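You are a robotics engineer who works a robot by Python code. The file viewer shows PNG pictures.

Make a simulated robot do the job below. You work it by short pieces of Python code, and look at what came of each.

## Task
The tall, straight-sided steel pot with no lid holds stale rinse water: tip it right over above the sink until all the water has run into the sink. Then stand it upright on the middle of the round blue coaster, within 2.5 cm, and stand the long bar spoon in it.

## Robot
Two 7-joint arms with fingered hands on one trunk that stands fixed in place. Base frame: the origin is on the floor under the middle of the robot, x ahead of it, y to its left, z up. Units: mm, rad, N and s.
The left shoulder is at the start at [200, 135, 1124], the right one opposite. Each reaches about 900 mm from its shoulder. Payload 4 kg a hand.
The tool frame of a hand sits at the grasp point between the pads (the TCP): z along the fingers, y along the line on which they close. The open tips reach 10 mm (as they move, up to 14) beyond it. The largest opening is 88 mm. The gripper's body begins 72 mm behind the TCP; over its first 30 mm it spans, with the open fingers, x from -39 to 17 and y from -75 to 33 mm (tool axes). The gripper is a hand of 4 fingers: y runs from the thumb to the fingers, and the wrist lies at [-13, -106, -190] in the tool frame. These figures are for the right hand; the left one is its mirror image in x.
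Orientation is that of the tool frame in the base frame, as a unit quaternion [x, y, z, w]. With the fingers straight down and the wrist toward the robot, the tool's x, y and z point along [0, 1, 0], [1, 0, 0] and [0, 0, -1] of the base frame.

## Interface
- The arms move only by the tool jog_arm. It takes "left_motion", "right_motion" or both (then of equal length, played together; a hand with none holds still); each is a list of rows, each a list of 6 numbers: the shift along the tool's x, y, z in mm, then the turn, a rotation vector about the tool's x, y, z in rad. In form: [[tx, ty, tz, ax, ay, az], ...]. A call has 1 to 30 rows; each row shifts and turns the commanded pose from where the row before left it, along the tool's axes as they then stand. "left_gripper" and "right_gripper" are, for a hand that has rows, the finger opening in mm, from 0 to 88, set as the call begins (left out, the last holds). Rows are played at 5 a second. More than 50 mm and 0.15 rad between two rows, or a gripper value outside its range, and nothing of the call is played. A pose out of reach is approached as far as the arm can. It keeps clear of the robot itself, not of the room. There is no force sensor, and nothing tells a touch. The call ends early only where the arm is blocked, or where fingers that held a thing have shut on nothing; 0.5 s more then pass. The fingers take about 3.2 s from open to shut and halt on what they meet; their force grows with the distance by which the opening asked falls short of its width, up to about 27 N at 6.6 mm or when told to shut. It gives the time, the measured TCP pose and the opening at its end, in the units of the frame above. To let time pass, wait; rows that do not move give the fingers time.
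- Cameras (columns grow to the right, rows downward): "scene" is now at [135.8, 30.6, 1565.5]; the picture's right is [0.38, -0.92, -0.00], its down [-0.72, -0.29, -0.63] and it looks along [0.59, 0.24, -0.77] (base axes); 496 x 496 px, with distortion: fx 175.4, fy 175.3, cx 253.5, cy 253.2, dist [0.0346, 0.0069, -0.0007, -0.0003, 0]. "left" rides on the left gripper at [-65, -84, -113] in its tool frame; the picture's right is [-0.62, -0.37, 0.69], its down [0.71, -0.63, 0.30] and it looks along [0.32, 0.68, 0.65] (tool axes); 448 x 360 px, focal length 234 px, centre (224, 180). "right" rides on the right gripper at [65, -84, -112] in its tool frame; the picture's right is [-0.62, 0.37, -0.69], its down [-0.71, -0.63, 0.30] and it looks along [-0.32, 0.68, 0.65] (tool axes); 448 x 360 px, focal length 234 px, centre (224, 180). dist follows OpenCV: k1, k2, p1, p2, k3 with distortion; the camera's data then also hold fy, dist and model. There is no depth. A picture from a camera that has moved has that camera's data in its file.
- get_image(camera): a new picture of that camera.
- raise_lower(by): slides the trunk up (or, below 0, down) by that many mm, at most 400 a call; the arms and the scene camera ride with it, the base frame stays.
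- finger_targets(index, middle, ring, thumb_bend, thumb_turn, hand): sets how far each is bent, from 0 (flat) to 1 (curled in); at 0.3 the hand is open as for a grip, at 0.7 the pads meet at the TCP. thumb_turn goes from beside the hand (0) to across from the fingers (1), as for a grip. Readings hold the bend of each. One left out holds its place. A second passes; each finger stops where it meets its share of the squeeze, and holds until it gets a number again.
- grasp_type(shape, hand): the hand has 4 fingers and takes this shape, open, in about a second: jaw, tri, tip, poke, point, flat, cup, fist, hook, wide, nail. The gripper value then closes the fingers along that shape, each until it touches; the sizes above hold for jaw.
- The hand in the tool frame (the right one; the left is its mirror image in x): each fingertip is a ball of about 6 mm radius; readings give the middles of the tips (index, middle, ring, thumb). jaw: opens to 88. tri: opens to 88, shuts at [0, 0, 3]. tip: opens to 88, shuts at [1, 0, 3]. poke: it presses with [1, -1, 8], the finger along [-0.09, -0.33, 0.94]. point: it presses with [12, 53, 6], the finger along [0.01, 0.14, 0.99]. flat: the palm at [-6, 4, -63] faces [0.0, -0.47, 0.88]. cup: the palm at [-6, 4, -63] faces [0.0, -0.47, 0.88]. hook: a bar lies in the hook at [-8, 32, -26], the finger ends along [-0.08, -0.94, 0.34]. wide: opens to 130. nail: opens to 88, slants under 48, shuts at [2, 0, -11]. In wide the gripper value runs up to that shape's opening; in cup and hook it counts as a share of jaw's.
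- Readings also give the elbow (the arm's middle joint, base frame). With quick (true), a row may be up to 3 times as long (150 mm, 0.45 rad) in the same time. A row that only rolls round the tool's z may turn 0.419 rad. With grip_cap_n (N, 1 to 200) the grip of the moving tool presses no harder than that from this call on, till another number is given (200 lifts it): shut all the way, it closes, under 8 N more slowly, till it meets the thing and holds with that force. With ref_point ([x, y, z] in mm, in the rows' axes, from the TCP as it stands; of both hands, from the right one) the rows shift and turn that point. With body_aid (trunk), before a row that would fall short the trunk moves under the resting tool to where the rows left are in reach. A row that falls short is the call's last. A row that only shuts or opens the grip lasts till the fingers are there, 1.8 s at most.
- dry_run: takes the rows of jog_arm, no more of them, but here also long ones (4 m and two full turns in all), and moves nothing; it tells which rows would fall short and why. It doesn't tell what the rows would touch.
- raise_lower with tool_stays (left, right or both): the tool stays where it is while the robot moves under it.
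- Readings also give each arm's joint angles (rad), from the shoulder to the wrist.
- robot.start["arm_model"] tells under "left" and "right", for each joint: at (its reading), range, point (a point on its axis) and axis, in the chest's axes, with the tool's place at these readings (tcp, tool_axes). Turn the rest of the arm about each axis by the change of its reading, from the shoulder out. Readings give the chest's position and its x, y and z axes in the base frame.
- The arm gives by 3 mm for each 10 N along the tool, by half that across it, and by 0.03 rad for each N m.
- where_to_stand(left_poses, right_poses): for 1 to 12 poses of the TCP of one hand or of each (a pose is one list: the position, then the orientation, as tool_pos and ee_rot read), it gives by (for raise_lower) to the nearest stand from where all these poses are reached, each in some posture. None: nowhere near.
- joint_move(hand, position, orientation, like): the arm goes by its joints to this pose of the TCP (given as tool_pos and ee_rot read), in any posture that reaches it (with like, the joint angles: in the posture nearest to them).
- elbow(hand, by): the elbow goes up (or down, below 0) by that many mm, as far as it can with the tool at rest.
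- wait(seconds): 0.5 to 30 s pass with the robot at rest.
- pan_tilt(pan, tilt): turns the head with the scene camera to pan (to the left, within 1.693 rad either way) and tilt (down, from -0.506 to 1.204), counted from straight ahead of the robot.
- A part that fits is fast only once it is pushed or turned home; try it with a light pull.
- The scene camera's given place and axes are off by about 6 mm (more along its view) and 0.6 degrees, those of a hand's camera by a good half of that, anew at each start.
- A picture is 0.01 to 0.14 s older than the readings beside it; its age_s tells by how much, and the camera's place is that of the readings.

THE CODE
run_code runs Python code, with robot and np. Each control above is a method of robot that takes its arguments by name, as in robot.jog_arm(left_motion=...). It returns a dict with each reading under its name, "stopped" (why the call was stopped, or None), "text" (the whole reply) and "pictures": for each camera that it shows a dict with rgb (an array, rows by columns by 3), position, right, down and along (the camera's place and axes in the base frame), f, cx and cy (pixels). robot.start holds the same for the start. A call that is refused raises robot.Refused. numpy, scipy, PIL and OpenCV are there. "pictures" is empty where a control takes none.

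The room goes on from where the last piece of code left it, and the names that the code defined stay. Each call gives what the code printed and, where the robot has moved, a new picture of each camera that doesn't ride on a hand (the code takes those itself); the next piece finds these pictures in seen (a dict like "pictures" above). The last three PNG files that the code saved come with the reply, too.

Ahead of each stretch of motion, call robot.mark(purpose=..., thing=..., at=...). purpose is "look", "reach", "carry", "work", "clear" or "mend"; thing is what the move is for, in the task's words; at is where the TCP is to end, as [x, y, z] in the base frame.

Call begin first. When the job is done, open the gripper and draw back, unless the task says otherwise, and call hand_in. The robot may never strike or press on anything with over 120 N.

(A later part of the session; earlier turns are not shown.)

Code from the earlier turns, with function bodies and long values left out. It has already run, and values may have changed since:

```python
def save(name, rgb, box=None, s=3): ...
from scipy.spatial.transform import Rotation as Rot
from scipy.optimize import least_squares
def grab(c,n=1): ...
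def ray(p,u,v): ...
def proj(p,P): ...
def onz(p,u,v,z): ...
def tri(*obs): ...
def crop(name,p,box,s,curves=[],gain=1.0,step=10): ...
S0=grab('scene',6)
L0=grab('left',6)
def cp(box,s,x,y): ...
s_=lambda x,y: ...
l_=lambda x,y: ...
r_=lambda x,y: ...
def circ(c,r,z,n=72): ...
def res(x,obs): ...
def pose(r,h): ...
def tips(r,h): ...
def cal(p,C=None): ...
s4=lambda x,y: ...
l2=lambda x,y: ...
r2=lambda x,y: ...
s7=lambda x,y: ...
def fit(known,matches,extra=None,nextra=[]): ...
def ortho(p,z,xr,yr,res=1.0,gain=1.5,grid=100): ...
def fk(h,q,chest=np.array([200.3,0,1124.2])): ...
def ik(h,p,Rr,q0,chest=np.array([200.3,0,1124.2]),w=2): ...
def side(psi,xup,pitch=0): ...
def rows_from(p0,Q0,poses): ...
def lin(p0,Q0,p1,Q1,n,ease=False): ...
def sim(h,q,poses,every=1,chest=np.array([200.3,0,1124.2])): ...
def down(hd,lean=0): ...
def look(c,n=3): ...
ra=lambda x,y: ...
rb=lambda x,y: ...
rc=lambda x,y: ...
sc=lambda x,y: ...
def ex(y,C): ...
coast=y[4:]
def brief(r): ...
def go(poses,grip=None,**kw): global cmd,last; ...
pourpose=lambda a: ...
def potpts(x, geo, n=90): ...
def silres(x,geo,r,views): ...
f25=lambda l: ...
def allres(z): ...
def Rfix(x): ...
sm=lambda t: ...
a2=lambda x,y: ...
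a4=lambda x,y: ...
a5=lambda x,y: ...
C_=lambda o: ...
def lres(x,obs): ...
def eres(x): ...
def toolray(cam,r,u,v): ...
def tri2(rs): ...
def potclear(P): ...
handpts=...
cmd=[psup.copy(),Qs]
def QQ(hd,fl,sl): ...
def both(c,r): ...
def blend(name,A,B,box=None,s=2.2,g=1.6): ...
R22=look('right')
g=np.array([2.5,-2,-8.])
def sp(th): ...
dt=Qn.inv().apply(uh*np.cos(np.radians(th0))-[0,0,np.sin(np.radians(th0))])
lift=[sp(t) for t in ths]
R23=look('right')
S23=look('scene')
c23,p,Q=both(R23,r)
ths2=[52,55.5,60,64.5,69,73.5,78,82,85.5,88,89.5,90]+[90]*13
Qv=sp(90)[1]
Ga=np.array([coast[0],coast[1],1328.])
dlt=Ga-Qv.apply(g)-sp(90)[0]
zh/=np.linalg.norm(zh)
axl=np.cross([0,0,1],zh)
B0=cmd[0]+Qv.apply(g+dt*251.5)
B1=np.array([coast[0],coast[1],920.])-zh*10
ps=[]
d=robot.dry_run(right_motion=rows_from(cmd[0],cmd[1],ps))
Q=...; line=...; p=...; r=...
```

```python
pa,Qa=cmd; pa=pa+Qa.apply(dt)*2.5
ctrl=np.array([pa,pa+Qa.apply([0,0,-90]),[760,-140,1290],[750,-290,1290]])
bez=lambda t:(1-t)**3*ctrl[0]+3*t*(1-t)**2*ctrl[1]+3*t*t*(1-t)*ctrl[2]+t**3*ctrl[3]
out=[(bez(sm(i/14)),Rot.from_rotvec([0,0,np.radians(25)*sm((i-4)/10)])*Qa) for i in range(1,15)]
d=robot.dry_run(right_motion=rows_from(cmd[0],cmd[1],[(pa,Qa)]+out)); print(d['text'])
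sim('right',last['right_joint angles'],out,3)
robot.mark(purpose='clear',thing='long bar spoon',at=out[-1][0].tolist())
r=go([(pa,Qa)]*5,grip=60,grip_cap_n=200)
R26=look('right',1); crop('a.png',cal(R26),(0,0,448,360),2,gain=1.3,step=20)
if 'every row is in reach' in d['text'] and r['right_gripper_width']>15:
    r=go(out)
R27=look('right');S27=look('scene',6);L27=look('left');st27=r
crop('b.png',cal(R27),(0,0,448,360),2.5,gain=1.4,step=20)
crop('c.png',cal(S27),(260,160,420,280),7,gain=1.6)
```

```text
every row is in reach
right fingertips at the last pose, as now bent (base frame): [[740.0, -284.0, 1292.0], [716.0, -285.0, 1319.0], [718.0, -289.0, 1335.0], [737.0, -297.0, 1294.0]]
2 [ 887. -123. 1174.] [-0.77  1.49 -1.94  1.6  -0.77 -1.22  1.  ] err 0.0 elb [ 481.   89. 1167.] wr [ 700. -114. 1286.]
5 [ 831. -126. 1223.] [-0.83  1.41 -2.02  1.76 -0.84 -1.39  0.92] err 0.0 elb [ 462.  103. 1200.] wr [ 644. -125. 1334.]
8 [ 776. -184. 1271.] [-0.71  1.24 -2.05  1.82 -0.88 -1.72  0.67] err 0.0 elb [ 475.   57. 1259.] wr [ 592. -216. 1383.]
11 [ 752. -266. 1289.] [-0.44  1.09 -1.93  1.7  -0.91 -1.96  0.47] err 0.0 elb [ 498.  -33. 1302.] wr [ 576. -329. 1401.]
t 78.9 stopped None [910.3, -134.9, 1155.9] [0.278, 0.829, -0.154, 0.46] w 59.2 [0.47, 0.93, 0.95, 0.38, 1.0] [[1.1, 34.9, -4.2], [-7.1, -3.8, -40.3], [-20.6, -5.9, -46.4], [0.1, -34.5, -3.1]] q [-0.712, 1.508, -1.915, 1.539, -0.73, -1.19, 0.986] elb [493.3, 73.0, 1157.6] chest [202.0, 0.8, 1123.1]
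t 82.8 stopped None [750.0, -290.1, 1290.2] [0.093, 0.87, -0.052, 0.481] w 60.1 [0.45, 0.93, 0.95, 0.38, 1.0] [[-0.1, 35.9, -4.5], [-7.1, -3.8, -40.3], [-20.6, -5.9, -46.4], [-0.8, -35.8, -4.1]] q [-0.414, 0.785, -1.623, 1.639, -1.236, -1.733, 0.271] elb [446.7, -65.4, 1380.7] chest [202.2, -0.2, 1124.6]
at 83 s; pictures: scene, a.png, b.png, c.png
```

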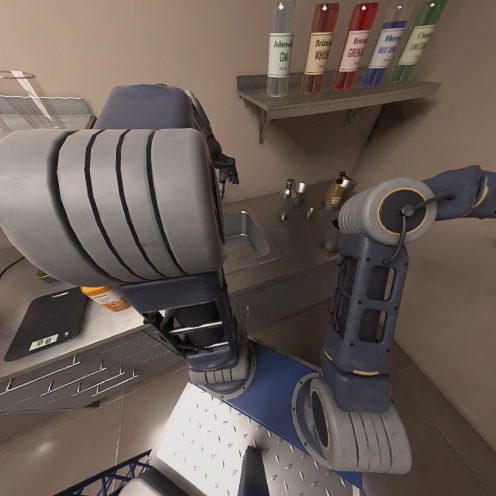

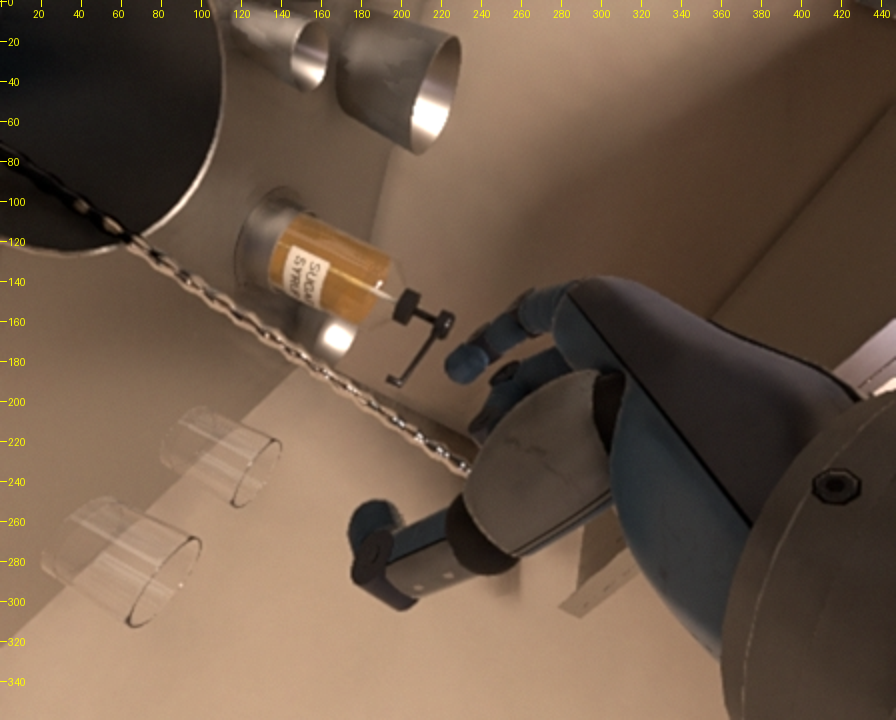

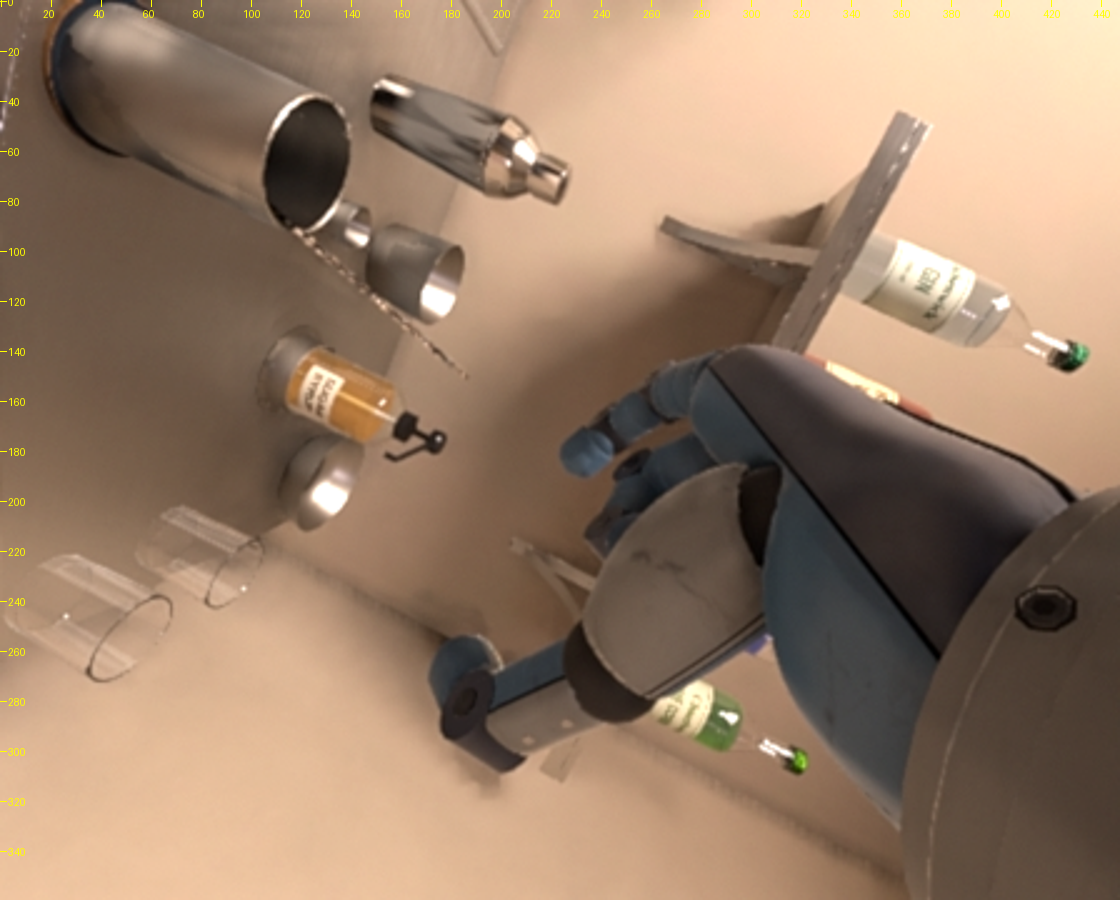

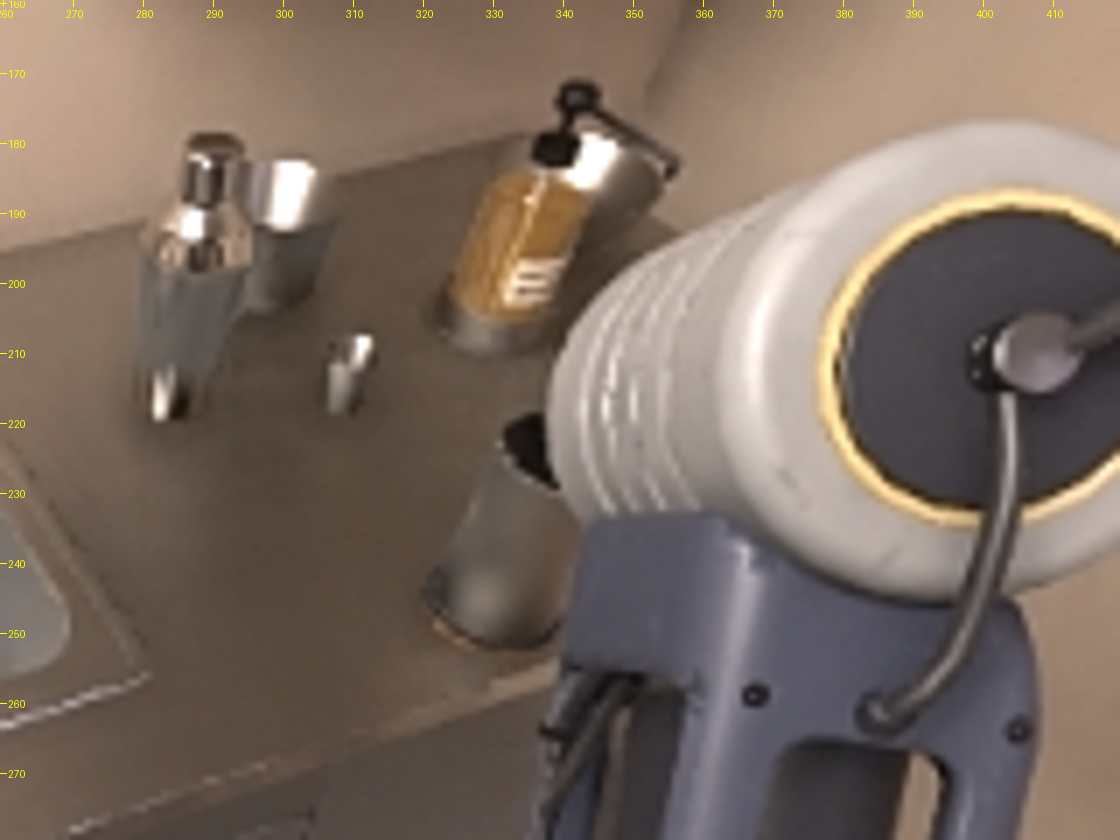

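```python
R28=look('right'); c28=cal(R28)
rimf=[(c28,)+cp((0,0),2.5,x,y) for x,y in [(315,95),(340,108),(351,145),(338,200),(303,233),(275,215),(264,175),(278,122)]]
f=least_squares(lambda x:res([x[0],x[1],1053.5,41],rimf),coast[:2]); print('pot',f.x,'coaster',coast[:2],np.linalg.norm(f.x-coast[:2]))
crop('a.png',c28,(0,0,210,170),5,gain=1.4)
save('b.png',np.concatenate([L0['rgb'],L27['rgb']],1),None,1.8)
blend('c.png',S0,S27,None,2,1.3)
```

```text
pot [854.866 -90.287] coaster [852.079 -93.686] 4.395623661300478
at 83 s; pictures: a.png, b.png, c.png
```

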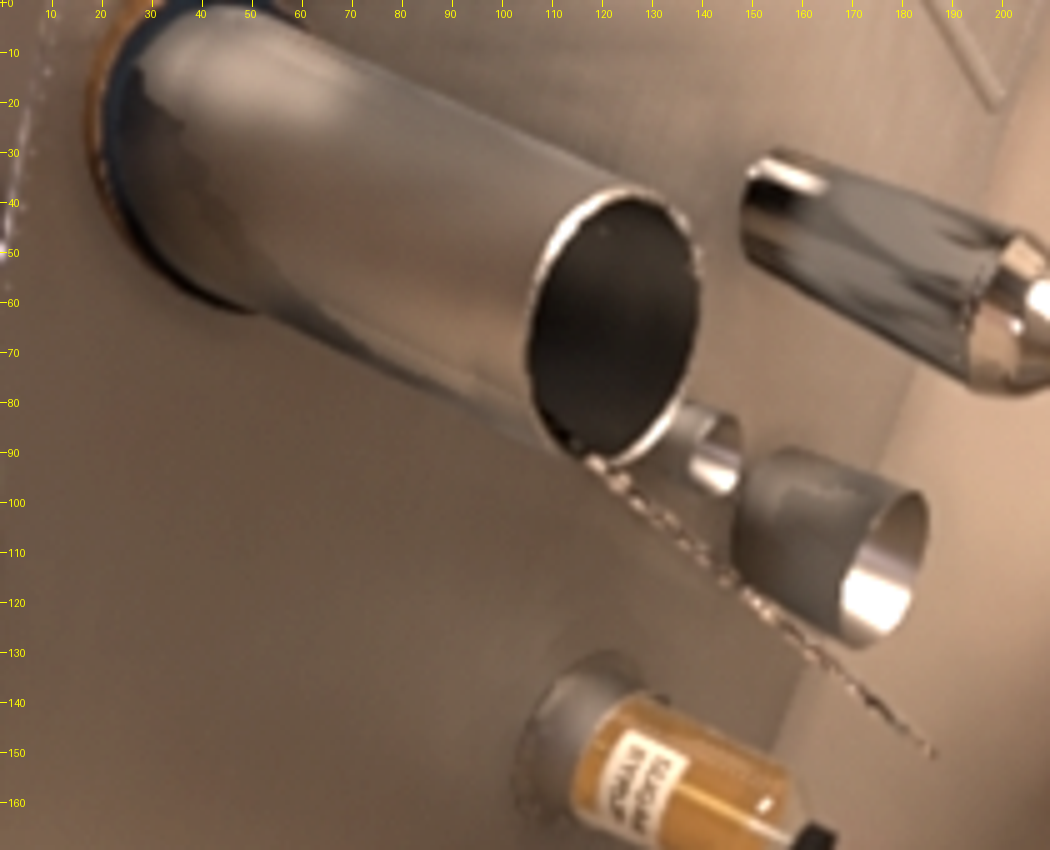

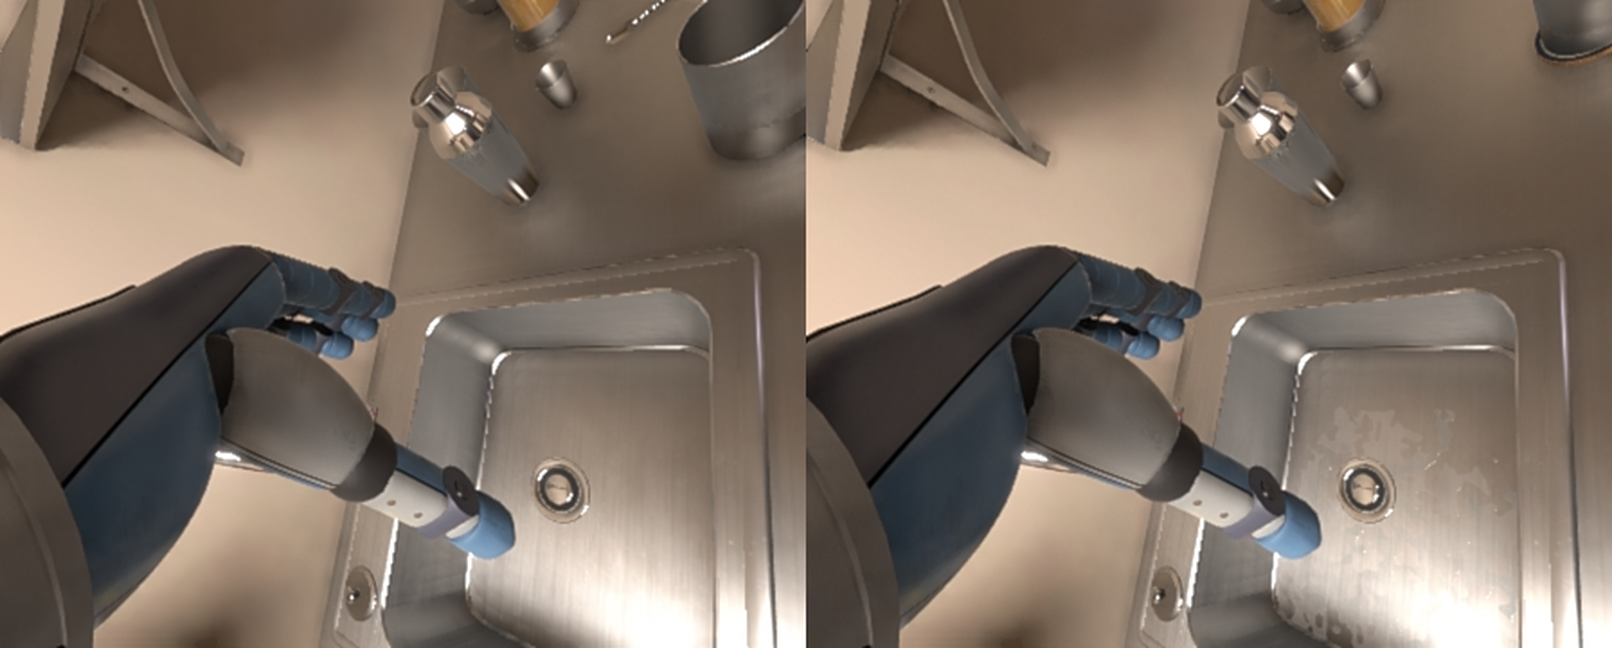

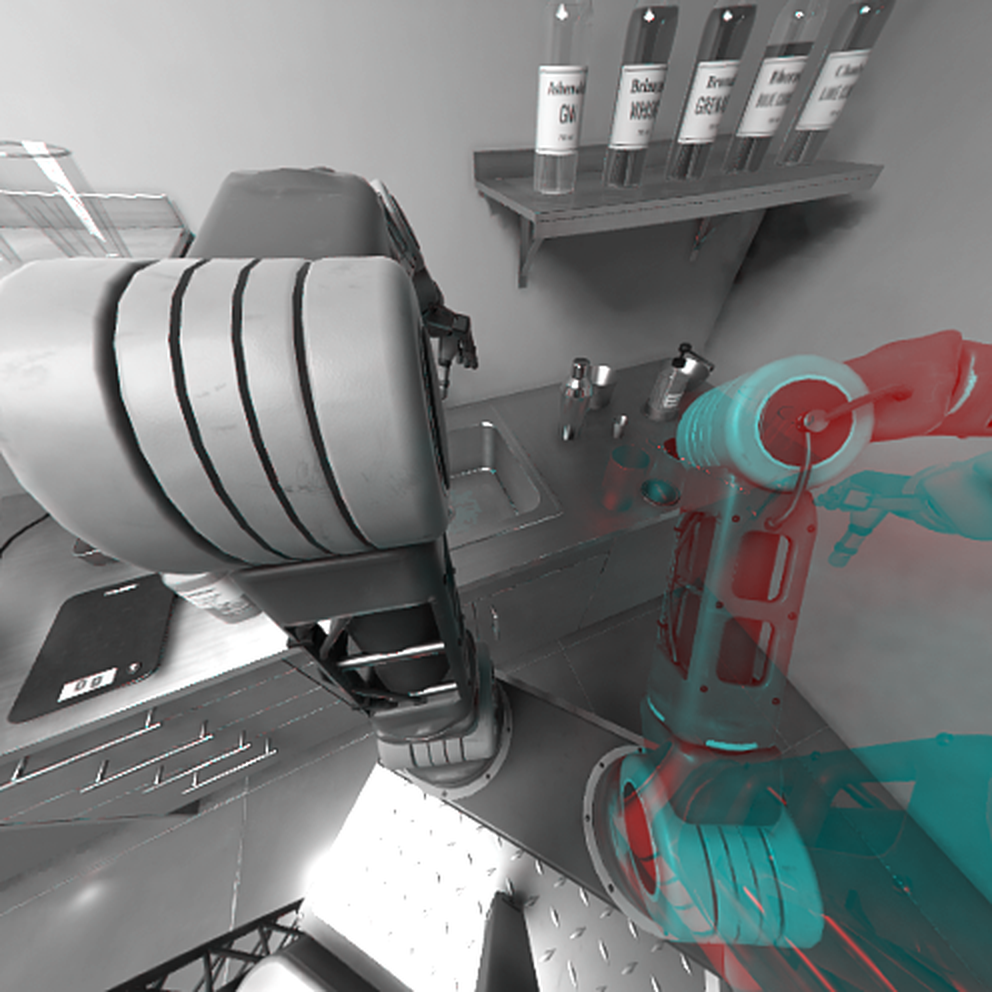

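Request:
hand_in()

```text
Handed in.
```

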